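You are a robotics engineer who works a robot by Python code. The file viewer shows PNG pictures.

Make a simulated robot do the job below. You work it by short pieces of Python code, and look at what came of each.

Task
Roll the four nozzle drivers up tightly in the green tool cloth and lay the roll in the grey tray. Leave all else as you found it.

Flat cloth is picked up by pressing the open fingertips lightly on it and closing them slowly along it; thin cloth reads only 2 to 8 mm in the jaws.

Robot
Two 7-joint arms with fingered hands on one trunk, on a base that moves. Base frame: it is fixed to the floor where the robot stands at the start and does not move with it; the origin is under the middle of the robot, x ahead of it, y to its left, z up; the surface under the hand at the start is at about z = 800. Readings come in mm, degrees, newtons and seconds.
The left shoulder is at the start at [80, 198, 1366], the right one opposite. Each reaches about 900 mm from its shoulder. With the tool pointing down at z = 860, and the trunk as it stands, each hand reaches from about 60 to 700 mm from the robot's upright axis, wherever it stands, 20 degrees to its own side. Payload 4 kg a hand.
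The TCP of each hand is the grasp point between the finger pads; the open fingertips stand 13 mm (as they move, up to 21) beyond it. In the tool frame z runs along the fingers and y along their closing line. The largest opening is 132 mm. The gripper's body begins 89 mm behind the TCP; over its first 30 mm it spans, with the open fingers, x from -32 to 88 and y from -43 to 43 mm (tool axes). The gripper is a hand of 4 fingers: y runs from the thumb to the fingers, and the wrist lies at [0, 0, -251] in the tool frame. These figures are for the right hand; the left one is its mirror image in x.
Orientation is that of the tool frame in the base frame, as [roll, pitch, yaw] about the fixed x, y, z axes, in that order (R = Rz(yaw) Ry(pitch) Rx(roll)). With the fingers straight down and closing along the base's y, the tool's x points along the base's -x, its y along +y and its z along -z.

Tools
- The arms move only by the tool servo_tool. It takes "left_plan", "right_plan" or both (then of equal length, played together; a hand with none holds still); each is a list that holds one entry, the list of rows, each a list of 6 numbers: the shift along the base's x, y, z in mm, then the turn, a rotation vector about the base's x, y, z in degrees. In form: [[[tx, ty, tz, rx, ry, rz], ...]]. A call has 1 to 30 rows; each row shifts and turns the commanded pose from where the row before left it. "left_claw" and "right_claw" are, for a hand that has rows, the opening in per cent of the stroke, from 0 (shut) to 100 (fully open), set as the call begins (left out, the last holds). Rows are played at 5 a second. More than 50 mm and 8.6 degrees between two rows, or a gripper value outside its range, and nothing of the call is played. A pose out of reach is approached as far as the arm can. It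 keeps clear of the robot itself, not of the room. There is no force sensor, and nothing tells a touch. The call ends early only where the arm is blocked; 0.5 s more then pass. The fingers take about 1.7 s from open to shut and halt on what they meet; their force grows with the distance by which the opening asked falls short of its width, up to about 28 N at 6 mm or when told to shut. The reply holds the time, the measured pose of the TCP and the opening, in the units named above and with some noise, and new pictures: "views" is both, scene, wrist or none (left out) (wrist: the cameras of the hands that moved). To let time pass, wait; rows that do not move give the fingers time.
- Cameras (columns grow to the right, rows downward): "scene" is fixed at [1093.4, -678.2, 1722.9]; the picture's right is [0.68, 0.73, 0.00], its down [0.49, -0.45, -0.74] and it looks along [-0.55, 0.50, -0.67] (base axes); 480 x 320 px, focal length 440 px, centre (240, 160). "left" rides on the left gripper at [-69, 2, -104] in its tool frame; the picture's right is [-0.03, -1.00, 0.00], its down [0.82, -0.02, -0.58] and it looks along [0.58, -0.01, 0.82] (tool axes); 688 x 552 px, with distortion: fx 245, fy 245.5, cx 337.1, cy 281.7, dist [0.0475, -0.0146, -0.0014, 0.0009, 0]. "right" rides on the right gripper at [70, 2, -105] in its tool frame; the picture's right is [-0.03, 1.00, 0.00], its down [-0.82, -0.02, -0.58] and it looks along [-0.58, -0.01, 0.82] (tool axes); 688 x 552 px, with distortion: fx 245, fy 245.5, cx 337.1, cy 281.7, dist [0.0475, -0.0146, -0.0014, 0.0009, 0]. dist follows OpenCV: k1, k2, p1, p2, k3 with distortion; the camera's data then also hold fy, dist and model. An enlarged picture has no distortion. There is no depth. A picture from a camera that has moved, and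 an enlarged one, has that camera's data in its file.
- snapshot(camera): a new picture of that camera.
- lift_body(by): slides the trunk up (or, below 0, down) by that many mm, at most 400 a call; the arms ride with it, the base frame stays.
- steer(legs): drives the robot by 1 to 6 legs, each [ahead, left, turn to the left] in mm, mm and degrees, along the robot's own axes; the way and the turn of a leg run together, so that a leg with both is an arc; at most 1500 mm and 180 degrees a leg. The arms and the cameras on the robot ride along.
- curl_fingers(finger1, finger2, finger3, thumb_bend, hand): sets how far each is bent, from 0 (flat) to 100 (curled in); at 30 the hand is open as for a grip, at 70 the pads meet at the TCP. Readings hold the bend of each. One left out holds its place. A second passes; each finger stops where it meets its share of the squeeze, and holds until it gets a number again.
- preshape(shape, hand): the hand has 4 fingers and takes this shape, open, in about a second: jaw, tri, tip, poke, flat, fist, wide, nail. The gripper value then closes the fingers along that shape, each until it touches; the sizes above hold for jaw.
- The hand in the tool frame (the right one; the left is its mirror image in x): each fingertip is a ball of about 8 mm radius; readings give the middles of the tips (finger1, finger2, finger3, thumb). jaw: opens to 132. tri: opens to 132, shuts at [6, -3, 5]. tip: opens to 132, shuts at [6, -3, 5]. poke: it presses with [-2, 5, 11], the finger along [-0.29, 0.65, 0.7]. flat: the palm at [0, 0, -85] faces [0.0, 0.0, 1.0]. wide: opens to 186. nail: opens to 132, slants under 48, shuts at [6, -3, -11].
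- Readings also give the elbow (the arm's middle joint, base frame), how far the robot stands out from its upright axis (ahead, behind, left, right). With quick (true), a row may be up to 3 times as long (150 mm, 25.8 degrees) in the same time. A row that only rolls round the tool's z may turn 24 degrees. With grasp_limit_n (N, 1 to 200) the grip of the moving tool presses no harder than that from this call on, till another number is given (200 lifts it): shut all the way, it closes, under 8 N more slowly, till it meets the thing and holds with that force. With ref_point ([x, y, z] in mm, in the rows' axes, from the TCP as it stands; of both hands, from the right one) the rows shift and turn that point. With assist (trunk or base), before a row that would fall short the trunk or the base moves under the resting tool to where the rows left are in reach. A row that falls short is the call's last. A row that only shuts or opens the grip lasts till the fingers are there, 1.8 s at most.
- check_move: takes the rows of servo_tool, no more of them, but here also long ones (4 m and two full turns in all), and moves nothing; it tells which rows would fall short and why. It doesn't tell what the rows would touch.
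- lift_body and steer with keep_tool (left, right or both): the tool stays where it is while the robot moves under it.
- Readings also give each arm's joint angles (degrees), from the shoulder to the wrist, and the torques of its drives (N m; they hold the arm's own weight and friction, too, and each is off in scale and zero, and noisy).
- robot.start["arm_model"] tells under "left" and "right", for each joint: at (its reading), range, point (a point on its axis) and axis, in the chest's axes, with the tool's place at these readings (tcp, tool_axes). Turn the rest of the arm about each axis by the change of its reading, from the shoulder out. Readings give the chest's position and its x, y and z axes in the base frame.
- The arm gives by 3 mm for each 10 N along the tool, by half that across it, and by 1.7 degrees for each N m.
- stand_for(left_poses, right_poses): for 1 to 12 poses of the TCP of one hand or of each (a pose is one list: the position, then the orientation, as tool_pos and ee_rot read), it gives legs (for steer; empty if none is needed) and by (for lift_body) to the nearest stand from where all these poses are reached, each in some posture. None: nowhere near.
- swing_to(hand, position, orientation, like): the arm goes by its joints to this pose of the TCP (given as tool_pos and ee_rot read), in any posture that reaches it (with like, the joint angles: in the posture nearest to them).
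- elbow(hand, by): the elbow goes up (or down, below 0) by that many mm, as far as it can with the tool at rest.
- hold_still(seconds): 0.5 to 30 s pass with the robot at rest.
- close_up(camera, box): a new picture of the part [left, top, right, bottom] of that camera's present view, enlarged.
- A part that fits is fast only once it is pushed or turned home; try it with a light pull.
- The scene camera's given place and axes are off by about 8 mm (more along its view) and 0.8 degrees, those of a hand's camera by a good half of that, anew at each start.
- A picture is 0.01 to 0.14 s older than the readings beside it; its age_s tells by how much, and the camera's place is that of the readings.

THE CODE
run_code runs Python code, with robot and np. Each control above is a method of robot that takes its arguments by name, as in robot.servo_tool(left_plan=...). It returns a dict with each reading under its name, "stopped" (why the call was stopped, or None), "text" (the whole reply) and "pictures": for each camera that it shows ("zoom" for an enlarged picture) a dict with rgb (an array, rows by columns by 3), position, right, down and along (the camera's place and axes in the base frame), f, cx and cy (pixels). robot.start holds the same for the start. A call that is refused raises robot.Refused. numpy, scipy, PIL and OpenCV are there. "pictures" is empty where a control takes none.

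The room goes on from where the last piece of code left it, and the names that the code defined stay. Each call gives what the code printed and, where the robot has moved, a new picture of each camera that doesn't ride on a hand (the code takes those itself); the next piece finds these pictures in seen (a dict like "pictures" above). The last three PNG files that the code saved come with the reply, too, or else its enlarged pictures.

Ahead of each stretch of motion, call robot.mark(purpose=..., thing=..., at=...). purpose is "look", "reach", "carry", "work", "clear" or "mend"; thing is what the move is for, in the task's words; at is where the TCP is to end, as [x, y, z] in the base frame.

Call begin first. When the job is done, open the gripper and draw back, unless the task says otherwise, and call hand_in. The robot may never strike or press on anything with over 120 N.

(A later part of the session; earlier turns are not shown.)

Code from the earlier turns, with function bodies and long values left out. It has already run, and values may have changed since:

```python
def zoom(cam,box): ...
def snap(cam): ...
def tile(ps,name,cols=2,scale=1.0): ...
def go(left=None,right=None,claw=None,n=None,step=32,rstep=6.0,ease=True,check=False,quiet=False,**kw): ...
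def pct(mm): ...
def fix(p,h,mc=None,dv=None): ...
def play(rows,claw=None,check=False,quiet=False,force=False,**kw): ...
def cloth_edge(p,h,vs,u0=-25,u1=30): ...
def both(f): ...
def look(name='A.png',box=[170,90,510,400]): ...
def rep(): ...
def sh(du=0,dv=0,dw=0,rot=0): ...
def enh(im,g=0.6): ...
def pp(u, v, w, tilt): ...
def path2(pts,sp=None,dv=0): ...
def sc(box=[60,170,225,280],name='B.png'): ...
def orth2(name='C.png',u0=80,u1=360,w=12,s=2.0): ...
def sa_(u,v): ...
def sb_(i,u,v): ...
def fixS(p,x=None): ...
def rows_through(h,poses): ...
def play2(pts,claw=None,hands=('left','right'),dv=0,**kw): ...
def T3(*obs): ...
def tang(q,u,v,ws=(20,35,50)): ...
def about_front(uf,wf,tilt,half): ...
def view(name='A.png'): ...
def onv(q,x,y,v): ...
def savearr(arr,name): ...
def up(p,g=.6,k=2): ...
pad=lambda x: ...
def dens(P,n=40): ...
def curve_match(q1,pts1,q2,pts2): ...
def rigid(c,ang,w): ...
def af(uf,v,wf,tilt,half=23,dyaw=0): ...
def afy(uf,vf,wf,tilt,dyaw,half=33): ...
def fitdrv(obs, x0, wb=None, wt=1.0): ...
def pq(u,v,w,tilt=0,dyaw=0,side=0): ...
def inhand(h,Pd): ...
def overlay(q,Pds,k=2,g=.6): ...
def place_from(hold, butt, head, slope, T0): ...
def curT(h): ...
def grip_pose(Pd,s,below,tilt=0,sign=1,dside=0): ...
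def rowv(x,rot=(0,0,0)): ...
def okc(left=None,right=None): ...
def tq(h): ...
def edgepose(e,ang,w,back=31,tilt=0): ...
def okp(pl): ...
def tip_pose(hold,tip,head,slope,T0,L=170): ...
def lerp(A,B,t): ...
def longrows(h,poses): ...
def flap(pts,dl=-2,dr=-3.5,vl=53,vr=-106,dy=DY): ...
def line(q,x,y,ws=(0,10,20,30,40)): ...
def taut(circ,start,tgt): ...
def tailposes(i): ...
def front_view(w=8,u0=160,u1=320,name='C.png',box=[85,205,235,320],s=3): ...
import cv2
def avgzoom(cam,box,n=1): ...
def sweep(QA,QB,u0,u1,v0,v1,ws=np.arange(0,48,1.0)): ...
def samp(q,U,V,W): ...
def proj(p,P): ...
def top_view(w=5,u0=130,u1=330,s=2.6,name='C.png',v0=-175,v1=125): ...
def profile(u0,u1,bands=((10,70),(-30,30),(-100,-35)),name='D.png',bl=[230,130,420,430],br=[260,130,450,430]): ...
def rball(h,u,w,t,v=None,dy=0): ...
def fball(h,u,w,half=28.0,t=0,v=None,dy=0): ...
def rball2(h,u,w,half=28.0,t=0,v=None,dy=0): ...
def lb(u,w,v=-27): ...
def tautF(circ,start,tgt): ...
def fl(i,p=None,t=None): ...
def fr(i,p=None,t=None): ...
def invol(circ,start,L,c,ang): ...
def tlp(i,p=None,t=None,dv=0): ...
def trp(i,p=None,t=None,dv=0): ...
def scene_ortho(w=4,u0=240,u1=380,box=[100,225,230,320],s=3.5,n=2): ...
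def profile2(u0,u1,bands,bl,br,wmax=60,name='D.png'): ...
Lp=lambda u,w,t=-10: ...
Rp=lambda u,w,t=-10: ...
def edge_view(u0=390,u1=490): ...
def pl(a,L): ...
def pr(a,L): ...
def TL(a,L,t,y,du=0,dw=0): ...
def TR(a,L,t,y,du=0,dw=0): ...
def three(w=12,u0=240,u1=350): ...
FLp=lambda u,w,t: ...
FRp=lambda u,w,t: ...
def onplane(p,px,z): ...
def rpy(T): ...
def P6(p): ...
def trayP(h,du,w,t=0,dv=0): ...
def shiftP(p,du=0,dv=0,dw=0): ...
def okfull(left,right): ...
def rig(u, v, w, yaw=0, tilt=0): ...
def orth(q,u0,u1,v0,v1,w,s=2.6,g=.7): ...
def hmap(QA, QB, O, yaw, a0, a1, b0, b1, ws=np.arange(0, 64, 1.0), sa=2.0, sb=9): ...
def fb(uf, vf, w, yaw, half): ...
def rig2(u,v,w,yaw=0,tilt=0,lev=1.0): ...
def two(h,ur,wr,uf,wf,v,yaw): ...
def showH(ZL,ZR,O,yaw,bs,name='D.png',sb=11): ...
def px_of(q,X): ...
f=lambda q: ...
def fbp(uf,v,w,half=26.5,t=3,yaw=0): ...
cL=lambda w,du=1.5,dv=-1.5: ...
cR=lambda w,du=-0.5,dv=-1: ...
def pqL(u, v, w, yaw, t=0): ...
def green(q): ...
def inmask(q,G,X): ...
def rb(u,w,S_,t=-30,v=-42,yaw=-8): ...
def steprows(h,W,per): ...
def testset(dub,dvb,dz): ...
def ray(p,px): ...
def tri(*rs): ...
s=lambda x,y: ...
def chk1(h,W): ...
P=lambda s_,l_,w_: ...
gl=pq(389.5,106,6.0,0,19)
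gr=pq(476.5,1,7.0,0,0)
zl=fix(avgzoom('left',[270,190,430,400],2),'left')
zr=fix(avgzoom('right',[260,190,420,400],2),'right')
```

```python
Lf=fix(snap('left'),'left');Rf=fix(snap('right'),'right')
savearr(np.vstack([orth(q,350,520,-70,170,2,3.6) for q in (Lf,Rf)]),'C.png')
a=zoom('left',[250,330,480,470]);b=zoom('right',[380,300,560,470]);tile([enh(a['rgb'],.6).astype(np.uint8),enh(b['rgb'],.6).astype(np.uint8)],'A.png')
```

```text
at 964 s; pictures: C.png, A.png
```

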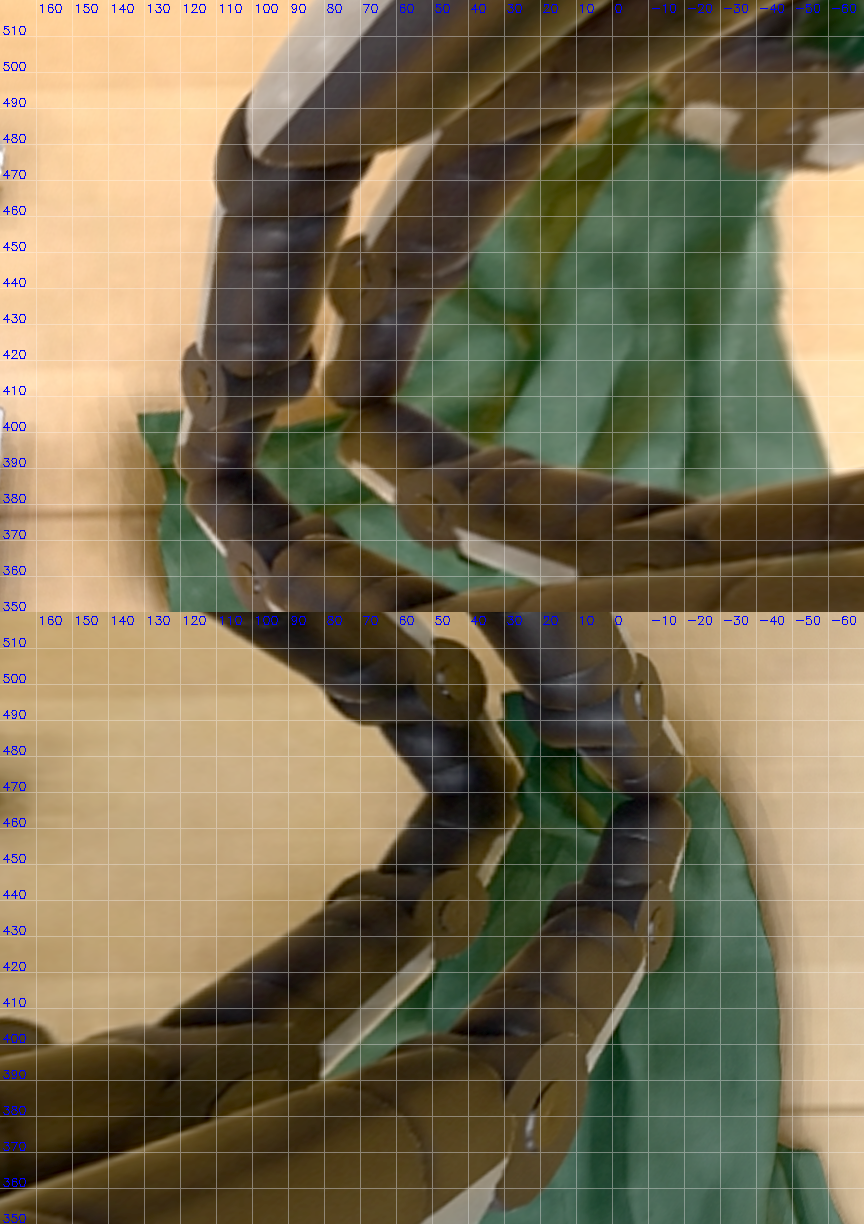

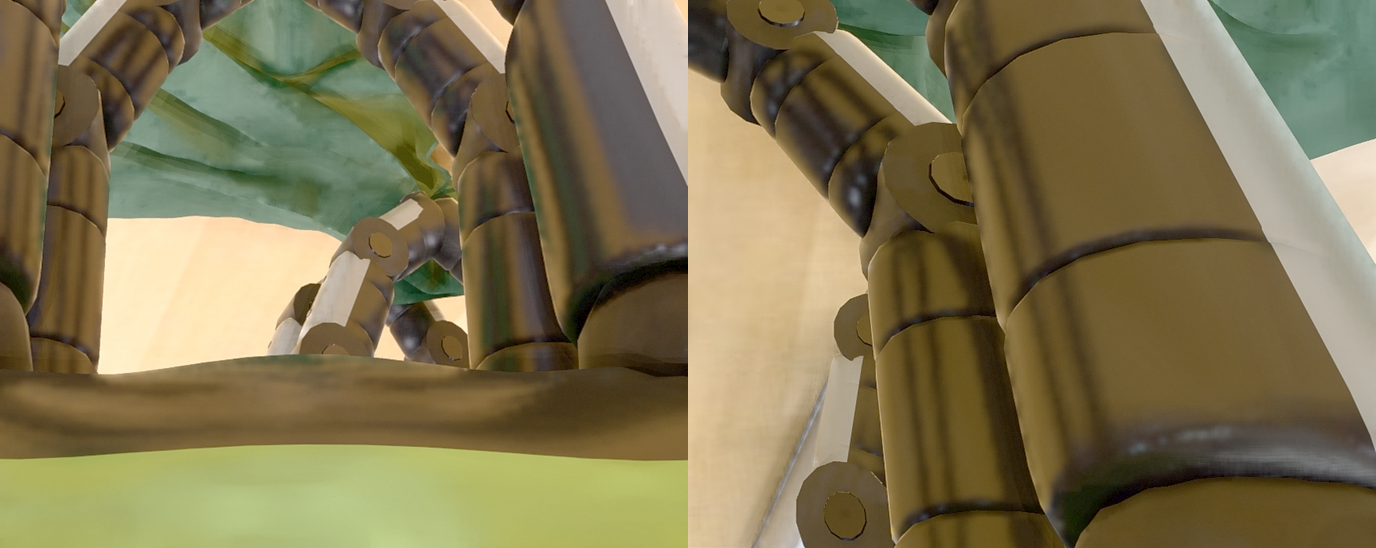

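```python
r=go(left=[pq(415,108,100,-5,10)],right=[pq(455,-50,100,-5,0)],n=6,quiet=True)
a,b=view('A.png');rep()
z=sc([130,215,300,320])
```

```text
left tcp [413.9 106.5 106.4] cmd [414.6 107.9 105.2] open 0.1 tips [[402.0, 123.0, 99.0], [412.0, 88.0, 99.0], [412.0, 124.0, 102.0], [426.0, 90.0, 100.0]] tq [15.56, 12.66, 5.3]
right tcp [453.4 -47.  104.4] cmd [454.5 -50.  105.2] open 0.2 tips [[445.0, -65.0, 98.0], [455.0, -29.0, 101.0], [447.0, -29.0, 99.0], [457.0, -65.0, 99.0]] tq [12.01, 12.98, 5.48]
at 971 s; pictures: scene, A.png, B.png
```

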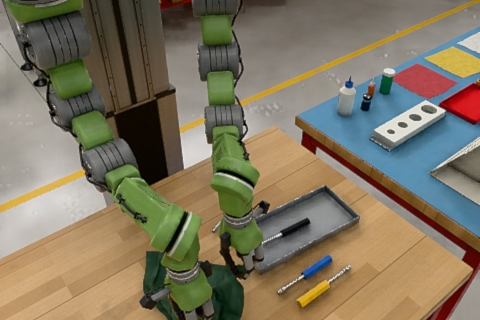

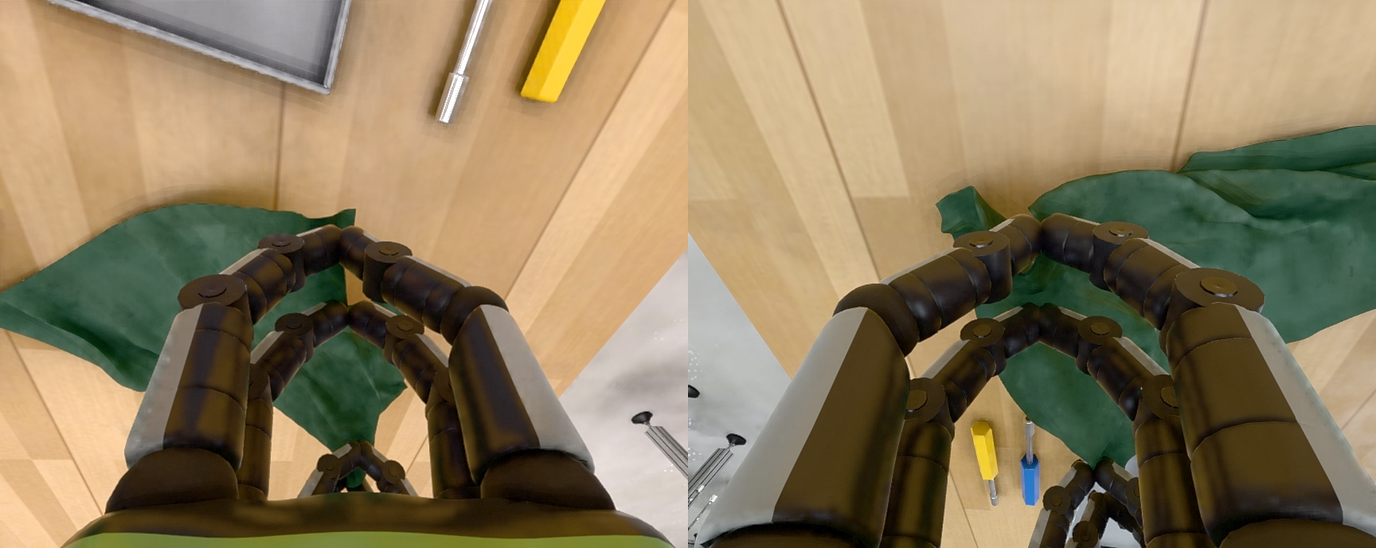

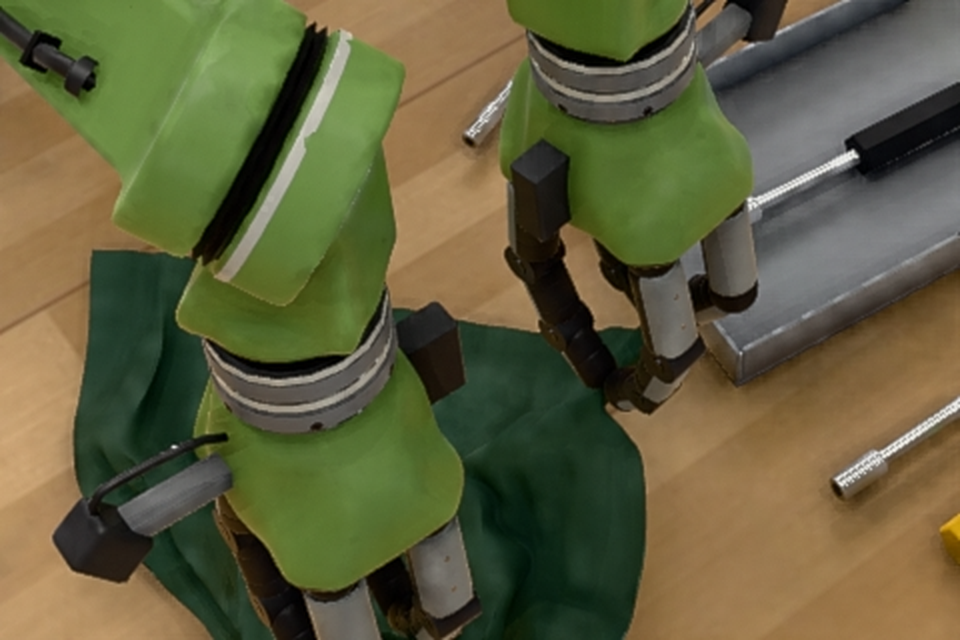

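```python
robot.mark(purpose='mend',thing='green tool cloth, lift to hang',at=[float(x) for x in pq(480,105,320,-25,0)[0]])
r=go(left=[pq(445,110,200,-15,5),pq(482,108,320,-25,0)],right=[pq(465,-75,200,-15,0),pq(482,-92,320,-25,0)],n=14,quiet=True)
a,b=view('A.png');rep()
z=sc([150,170,350,320])
```

```text
left tcp [479.2 107.6 324.1] cmd [479.8 108.  324.7] open 0.1 tips [[474.0, 126.0, 314.0], [477.0, 90.0, 315.0], [482.0, 125.0, 320.0], [490.0, 89.0, 321.0]] tq [15.84, 11.94, 4.74]
right tcp [478.  -90.3 323.4] cmd [479.8 -92.  324.7] open 0.2 tips [[472.0, -109.0, 315.0], [474.0, -72.0, 317.0], [483.0, -109.0, 320.0], [481.0, -72.0, 320.0]] tq [11.97, 12.3, 4.64]
at 977 s; pictures: scene, A.png, B.png
```

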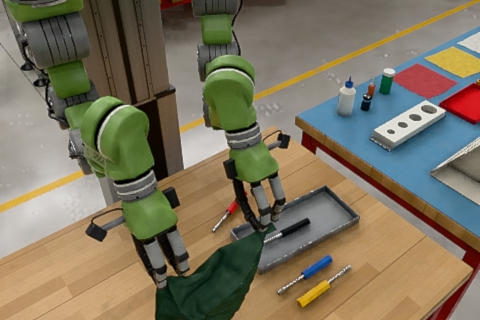

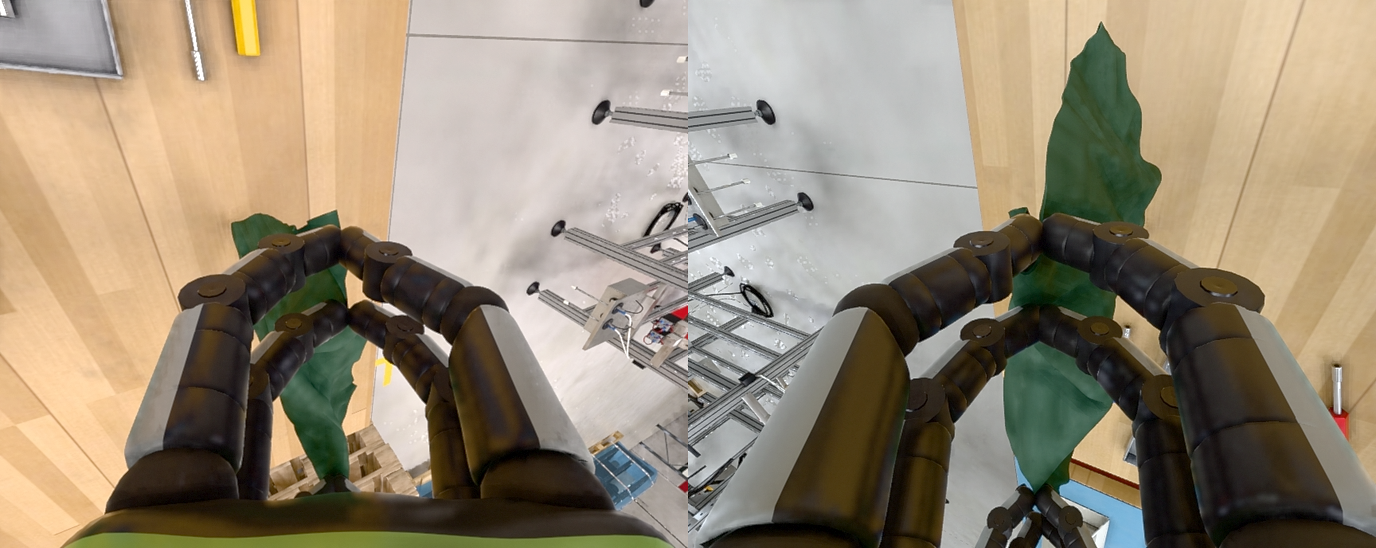

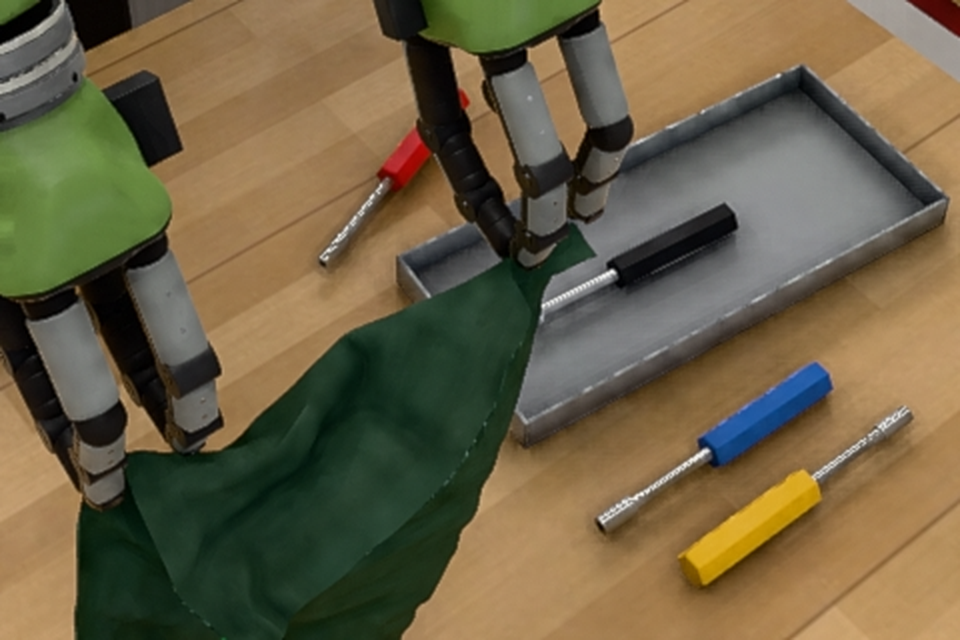

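```python
r=go(left=[pq(486,102,318,-25,0)],right=[pq(486,-102,222,-20,0)],n=7,quiet=True)
r=robot.hold_still(seconds=0.5)
Lf=snap('left');Rf=snap('right');tile([enh(Lf['rgb'],.8).astype(np.uint8),enh(Rf['rgb'],.8).astype(np.uint8)],'A.png')
z=sc([150,190,330,320]);rep()
```

```text
left tcp [481.4  99.5 323.6] cmd [483.8 102.  322.7] open 0.1 tips [[479.0, 82.0, 315.0], [484.0, 117.0, 320.0], [476.0, 118.0, 314.0], [492.0, 81.0, 320.0]] tq [16.01, 12.54, 5.27]
right tcp [ 482.6 -103.8  226.3] cmd [ 484.2 -102.   226.9] open 0.2 tips [[476.0, -122.0, 218.0], [478.0, -86.0, 220.0], [487.0, -123.0, 223.0], [485.0, -86.0, 223.0]] tq [11.88, 13.62, 4.92]
at 985 s; pictures: scene, A.png, B.png
```

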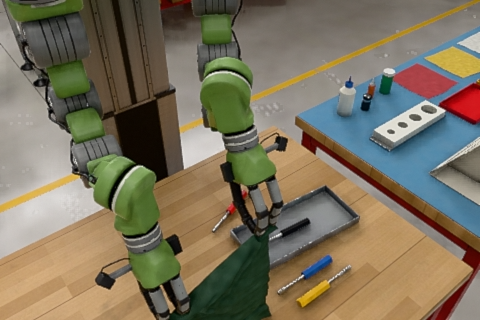

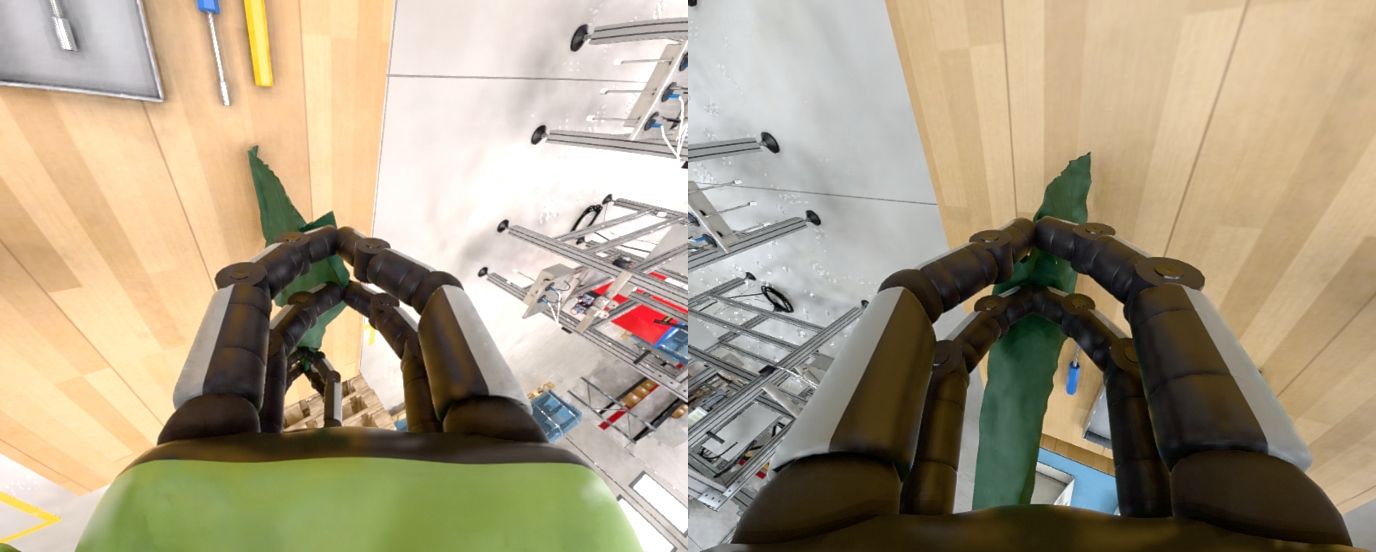

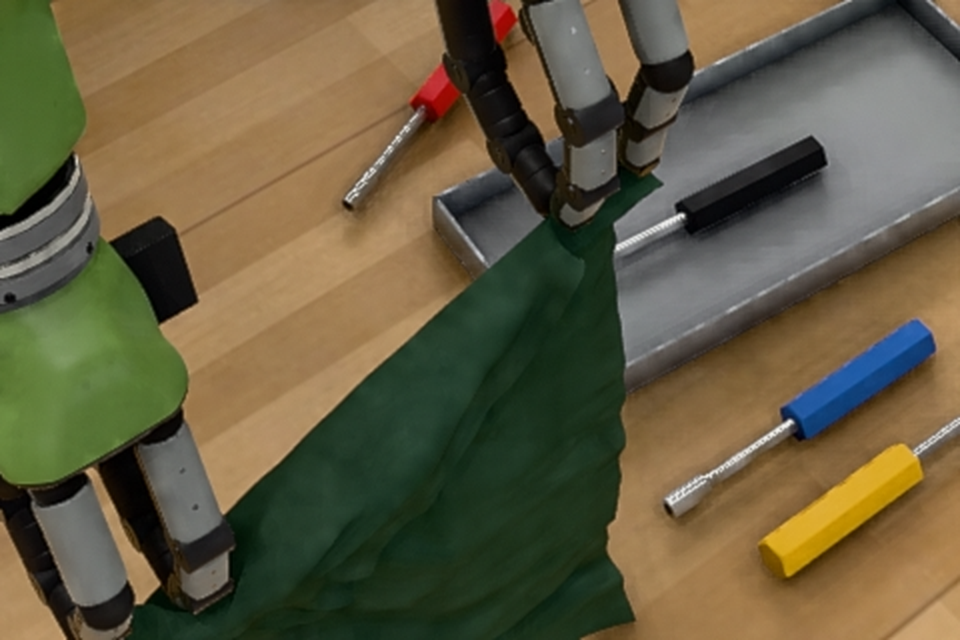

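```python
WL=[pq(470,102,290,-23,0),pq(400,102,222,-17,0),pq(330,101,152,-11,0),pq(275,100,100,-6,0),pq(222,100,55,-3,0),pq(176,100,22,0,0)]
WR=[pq(470,-105,194,-18,0),pq(400,-108,126,-12,0),pq(330,-110,60,-6,0),pq(282,-110,24,-2,0),pq(272,-110,20,0,0),pq(266,-110,18,0,0)]
per=[3,4,4,3,3,4]
robot.mark(purpose='mend',thing='green tool cloth, lay out flat',at=[float(x) for x in WL[-1][0]])
r=play({'left':steprows('left',WL,per),'right':steprows('right',WR,per)},quiet=True)
a,b=view('A.png');rep()
Lf=fix(snap('left'),'left');Rf=fix(snap('right'),'right');S=fixS(avgzoom('scene',[115,205,295,320],2))
savearr(np.hstack([orth(q,120,520,-170,170,2,1.5) for q in (Lf,Rf,S)]),'C.png')
savearr(cv2.resize(enh(S['rgb'].clip(0,255),.75),None,fx=2,fy=2,interpolation=cv2.INTER_CUBIC),'B.png')
```

```text
left tcp [174.5 100.7  28.1] cmd [176.  100.   27.2] open 0.1 tips [[169.0, 83.0, 21.0], [165.0, 119.0, 22.0], [183.0, 82.0, 21.0], [175.0, 119.0, 23.0]] tq [6.93, 9.4, 5.15]
right tcp [ 263.2 -108.2   22.4] cmd [ 266.  -110.    23.2] open 0.2 tips [[255.0, -126.0, 17.0], [265.0, -90.0, 18.0], [257.0, -90.0, 18.0], [266.0, -127.0, 18.0]] tq [4.72, 10.23, 5.18]
at 993 s; pictures: scene, A.png, C.png, B.png
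```

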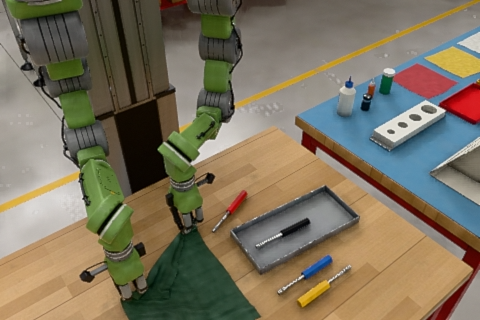

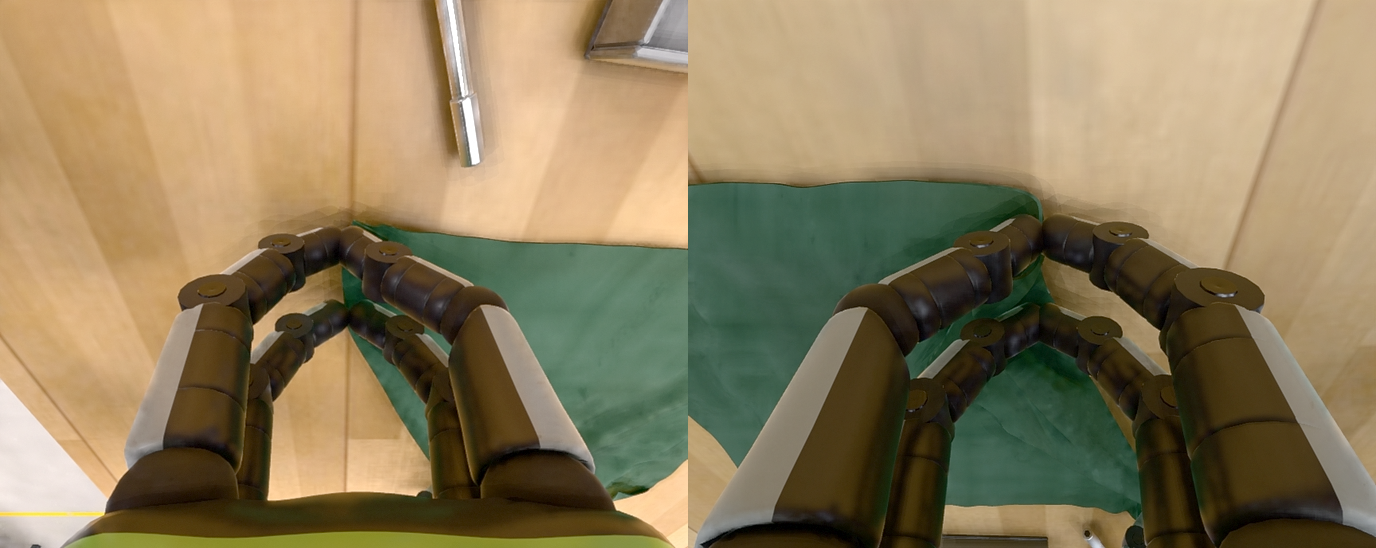

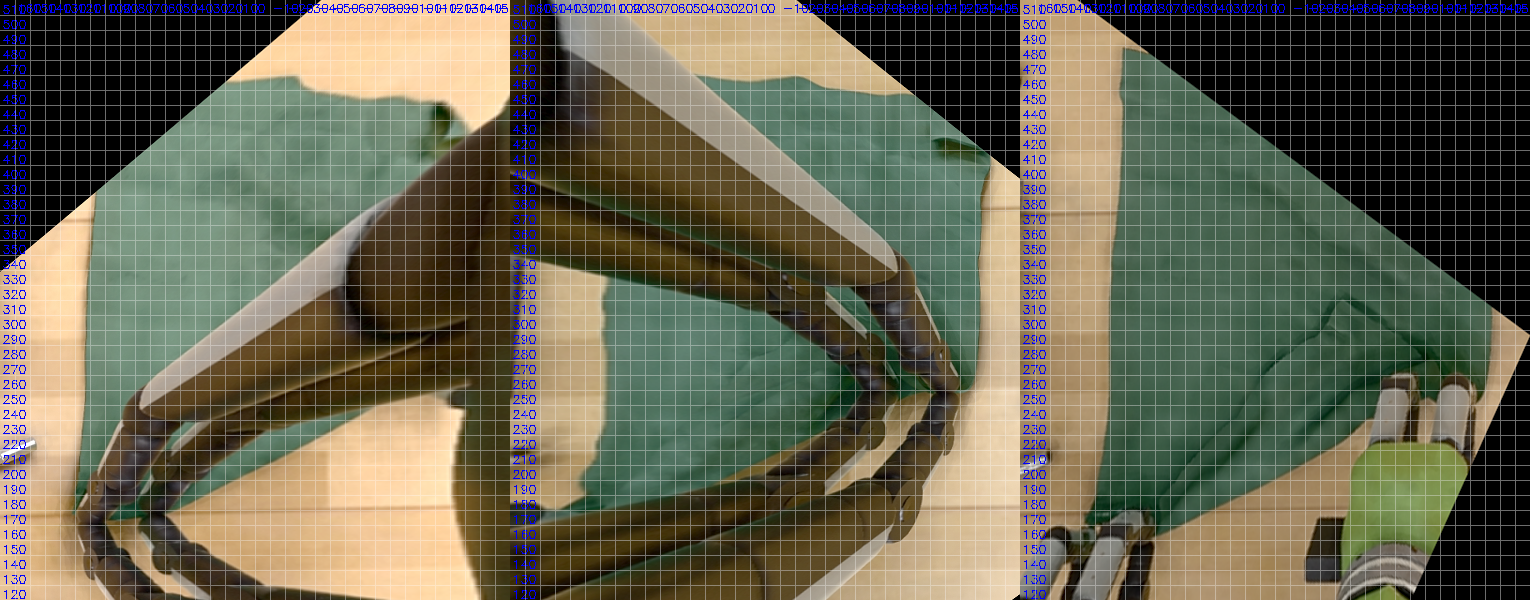

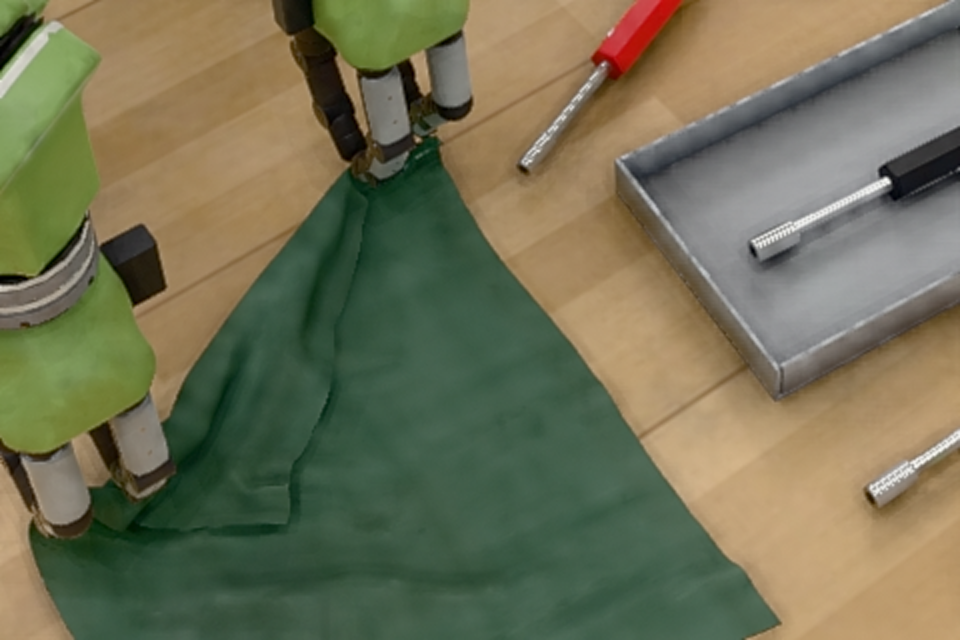

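```python
r=play({'right':[sh(0,0,-1)]*3+[sh()]*2},claw={'right':pct(20)},quiet=True)
robot.mark(purpose='mend',thing='green tool cloth, unfold near right corner',at=[float(x) for x in pq(283,-43,8,0,43)[0]])
r=go(right=[pq(266,-108,48,0,5),pq(285,-48,55,0,40)],claw={'right':pct(31)},n=9,quiet=True)
a,b=view('A.png');rep()
Rf=fix(snap('right'),'right');S=fixS(avgzoom('scene',[115,205,295,320],2))
savearr(np.hstack([orth(q,150,370,-170,60,3,3.0) for q in (Rf,S)]),'C.png')
```

```text
left tcp [175.4  99.9  28.3] cmd [176.  100.   27.2] open 0.1 tips [[170.0, 82.0, 21.0], [166.0, 119.0, 22.0], [184.0, 81.0, 21.0], [176.0, 118.0, 23.0]] tq [6.62, 9.66, 5.51]
right tcp [281.  -47.5  57.4] cmd [285.  -48.   60.2] open 30.1 tips [[251.0, -49.0, 53.0], [275.0, -76.0, 52.0], [287.0, -20.0, 53.0], [310.0, -48.0, 52.0]] tq [4.3, 10.56, 5.6]
at 1002 s; pictures: scene, A.png, C.png
```

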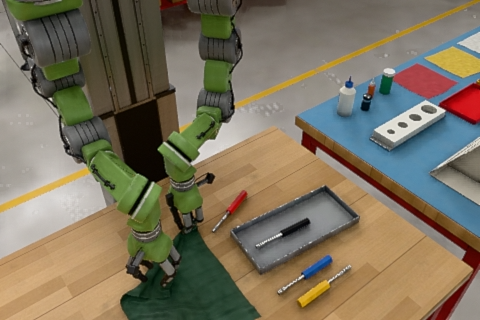

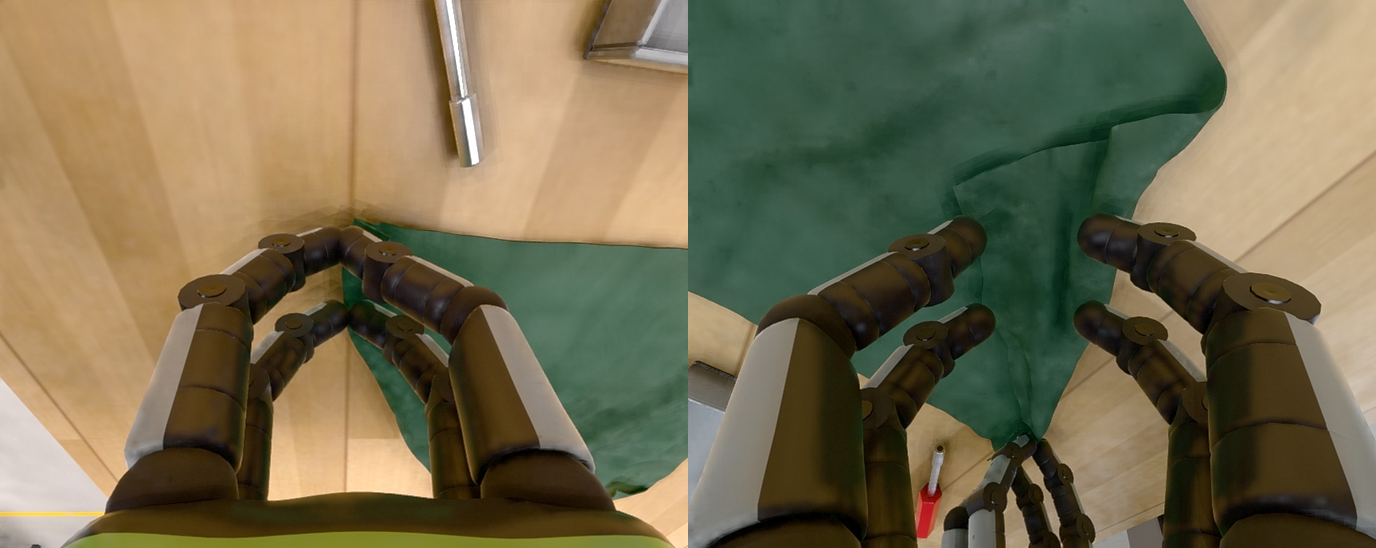

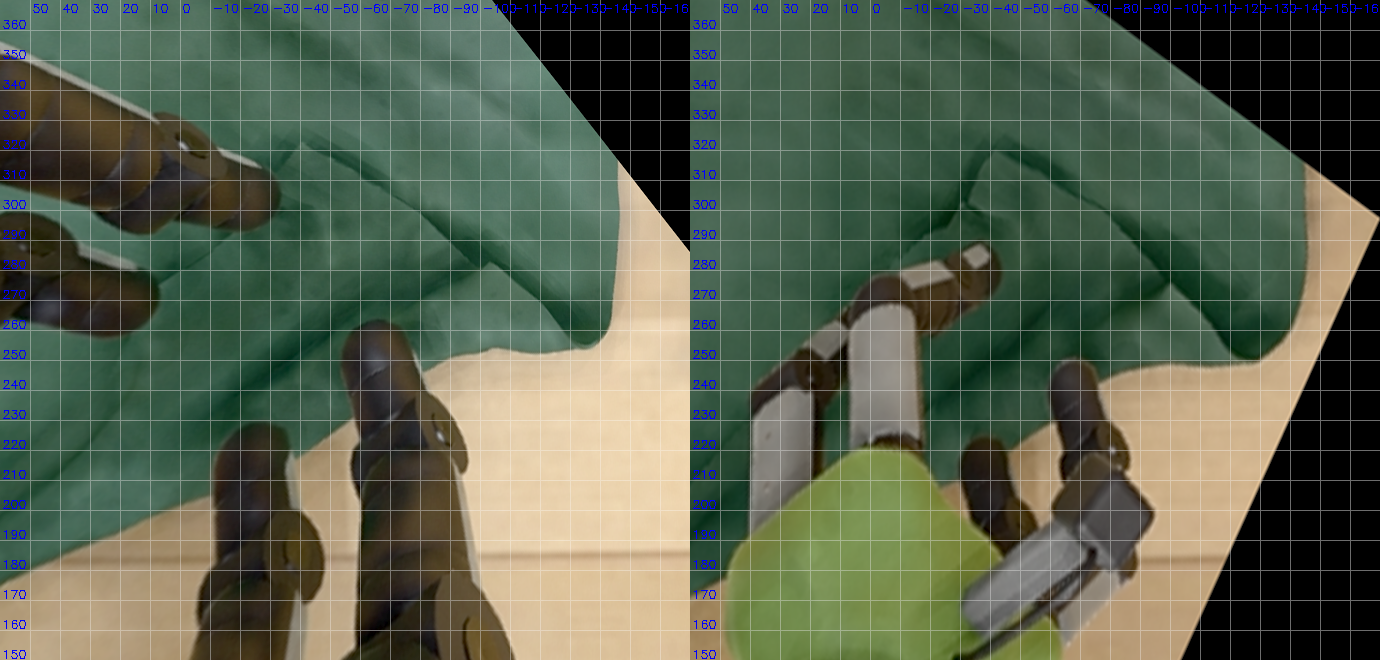

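```python
gr=pq(285.5,-51.5,8.5,0,41)
r=go(right=[gr],n=5,quiet=True)
rep()
r=play({'right':[sh()]*7},claw={'right':0},quiet=True,grasp_limit_n=14)
r=go(right=[pq(275,-58,45,0,36)],n=4,quiet=True)
a,b=view('A.png');rep()
z=sc([100,225,250,320])
```

```text
left tcp [175.1 101.   29.3] cmd [176.  100.   27.2] open 0.1 tips [[169.0, 83.0, 22.0], [166.0, 120.0, 23.0], [184.0, 82.0, 22.0], [176.0, 119.0, 24.0]] tq [7.09, 9.01, 5.67]
right tcp [285.3 -47.1  14.3] cmd [285.5 -51.5  13.7] open 30.9 tips [[256.0, -49.0, 9.0], [280.0, -75.0, 9.0], [291.0, -19.0, 10.0], [315.0, -47.0, 9.0]] tq [2.21, 8.33, 4.43]
left tcp [175.6 101.3  29.1] cmd [176.  100.   27.2] open 0.1 tips [[170.0, 84.0, 22.0], [167.0, 120.0, 23.0], [184.0, 83.0, 22.0], [176.0, 119.0, 24.0]] tq [6.58, 9.26, 5.45]
right tcp [271.6 -56.2  47. ] cmd [275.  -58.   50.2] open 0.0 tips [[256.0, -45.0, 40.0], [274.0, -77.0, 41.0], [266.0, -37.0, 41.0], [287.0, -68.0, 41.0]] tq [4.19, 11.13, 5.85]
at 1011 s; pictures: scene, A.png, B.png
```

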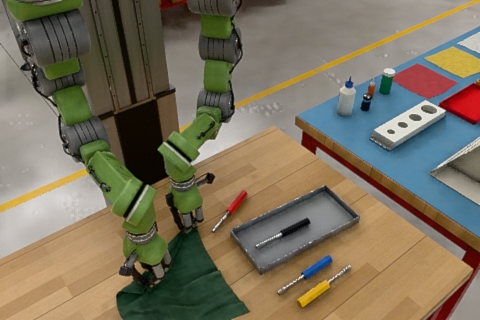

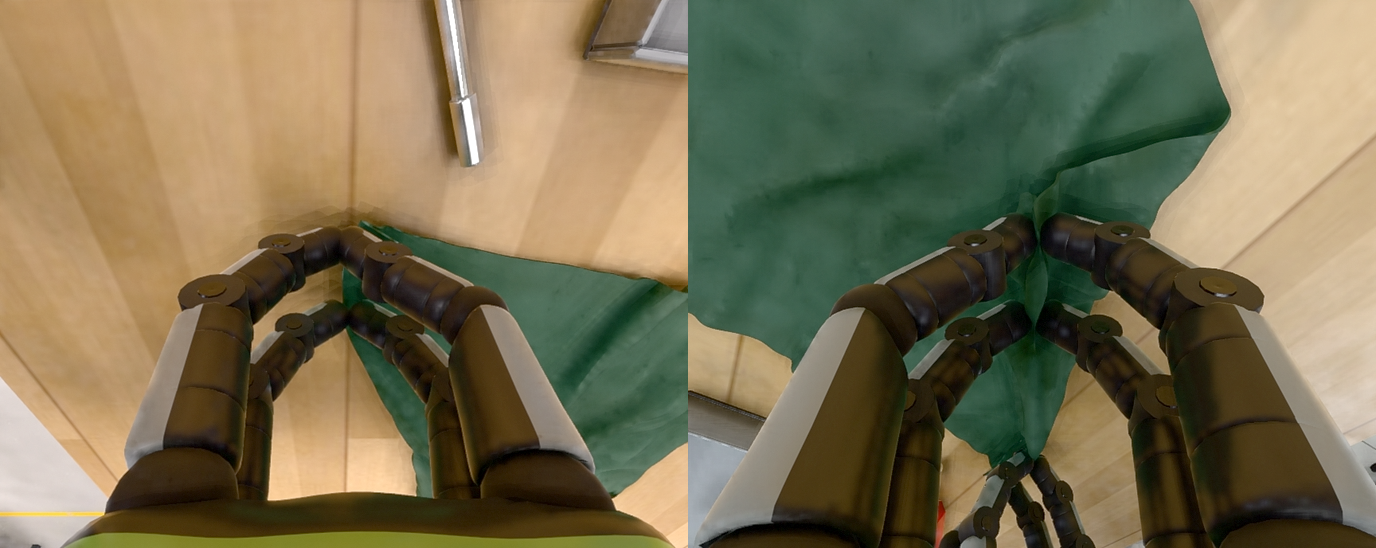

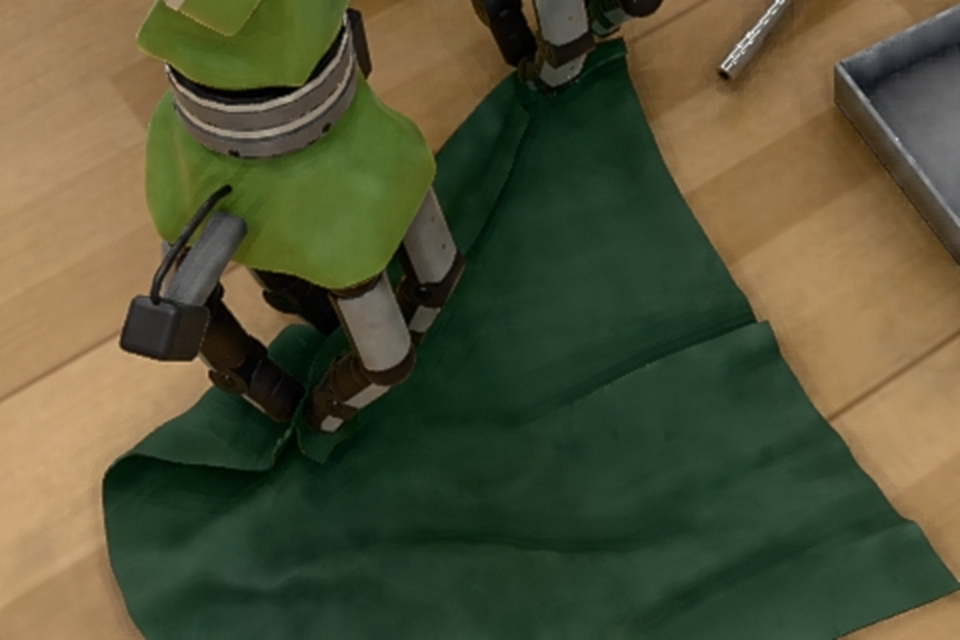

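```python
W=[pq(245,-75,68,0,26),pq(205,-98,58,0,12),pq(172,-112,24,0,0)]
r=go(right=W,n=11,quiet=True)
a,b=view('A.png');rep()
Lf=fix(snap('left'),'left');Rf=fix(snap('right'),'right');S=fixS(avgzoom('scene',[95,205,275,320],2))
savearr(np.hstack([orth(q,120,520,-170,170,2,1.5) for q in (Lf,Rf,S)]),'C.png')
savearr(cv2.resize(enh(S['rgb'].clip(0,255),.75),None,fx=2,fy=2,interpolation=cv2.INTER_CUBIC),'B.png')
```

```text
left tcp [175.   97.5  30.6] cmd [176.  100.   27.2] open 0.1 tips [[170.0, 79.0, 24.0], [166.0, 116.0, 24.0], [183.0, 79.0, 23.0], [176.0, 115.0, 26.0]] tq [2.66, 7.79, 4.15]
right tcp [ 169.8 -108.    28.9] cmd [ 172.  -112.    29.2] open 0.0 tips [[159.0, -126.0, 23.0], [163.0, -90.0, 23.0], [176.0, -126.0, 23.0], [177.0, -89.0, 23.0]] tq [0.56, 8.48, 6.33]
at 1020 s; pictures: scene, A.png, C.png, B.png
```

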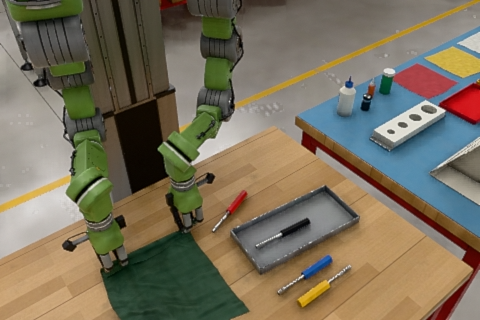

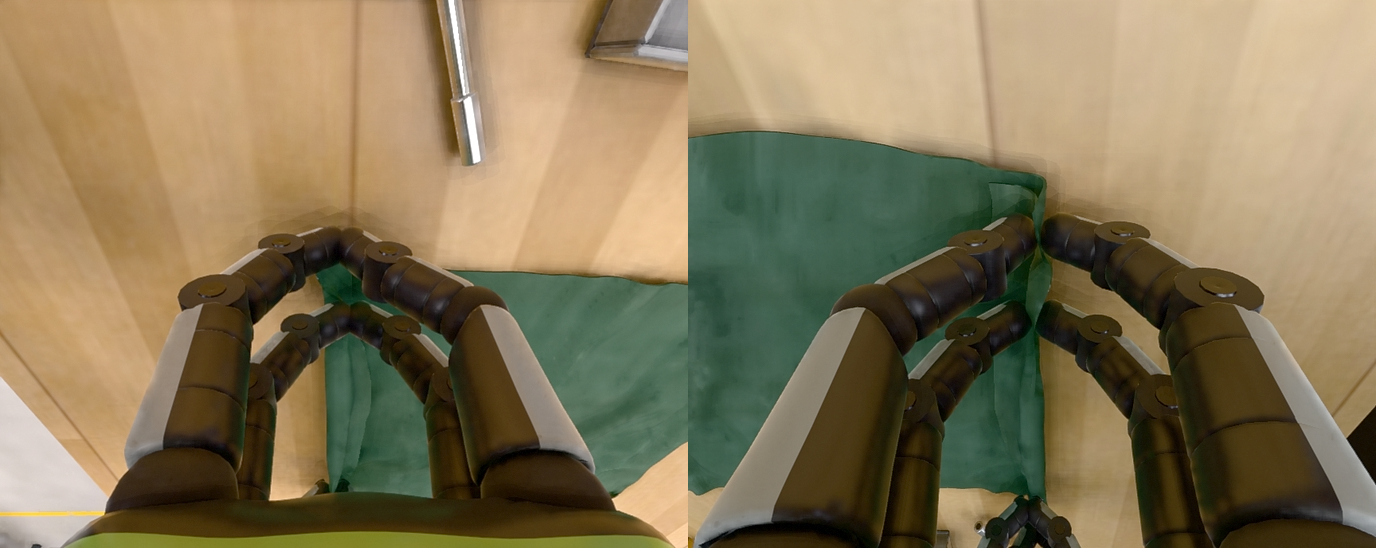

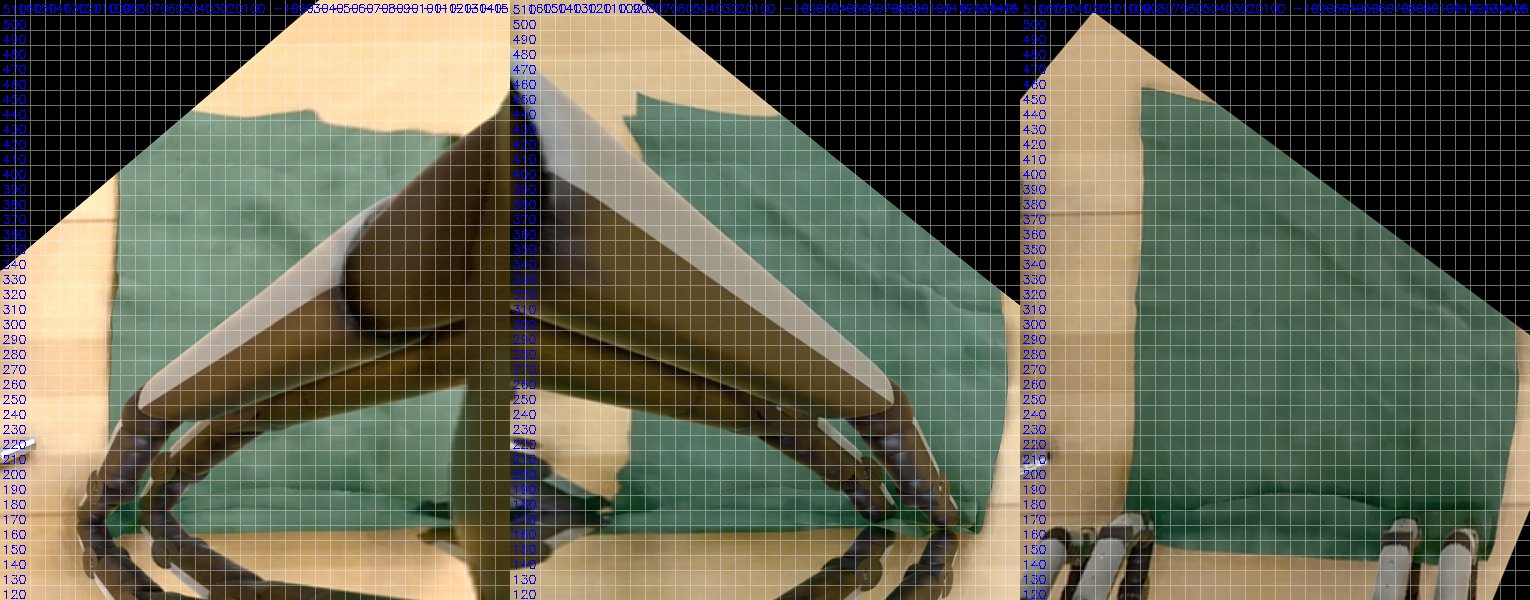

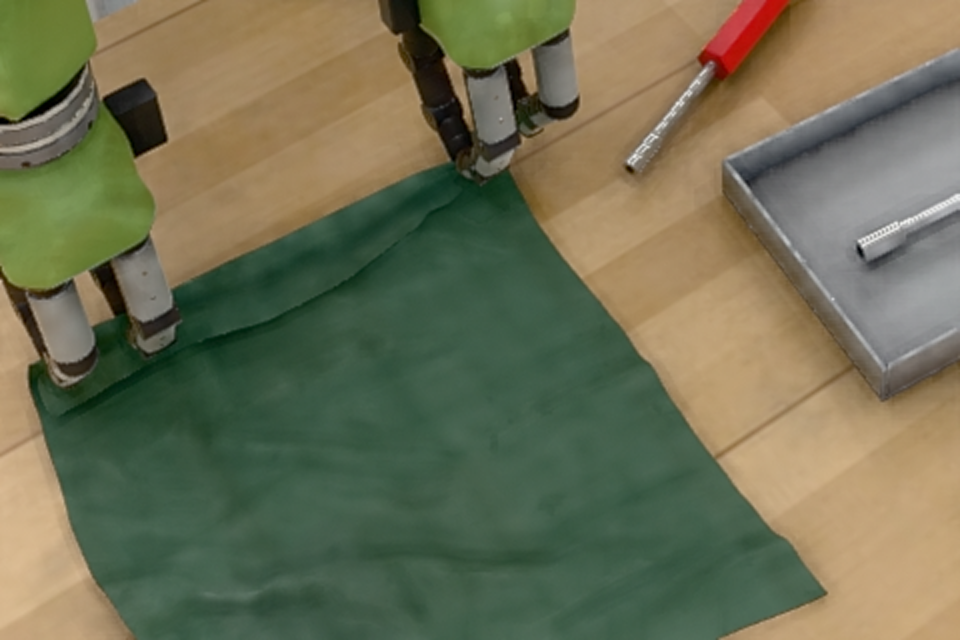

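```python
a=avgzoom('left',[420,350,600,494],2);b=avgzoom('left',[280,210,420,370],2)
c=avgzoom('right',[0,130,260,400],1)
tile([enh(a['rgb'].clip(0,255),.7).astype(np.uint8),enh(b['rgb'].clip(0,255),.7).astype(np.uint8)],'A.png')
Lr=snap('left');Rr=snap('right');tile([enh(Lr['rgb'],.8).astype(np.uint8),enh(Rr['rgb'],.8).astype(np.uint8)],'B.png')
```

```text
at 1026 s; pictures: A.png, B.png
```

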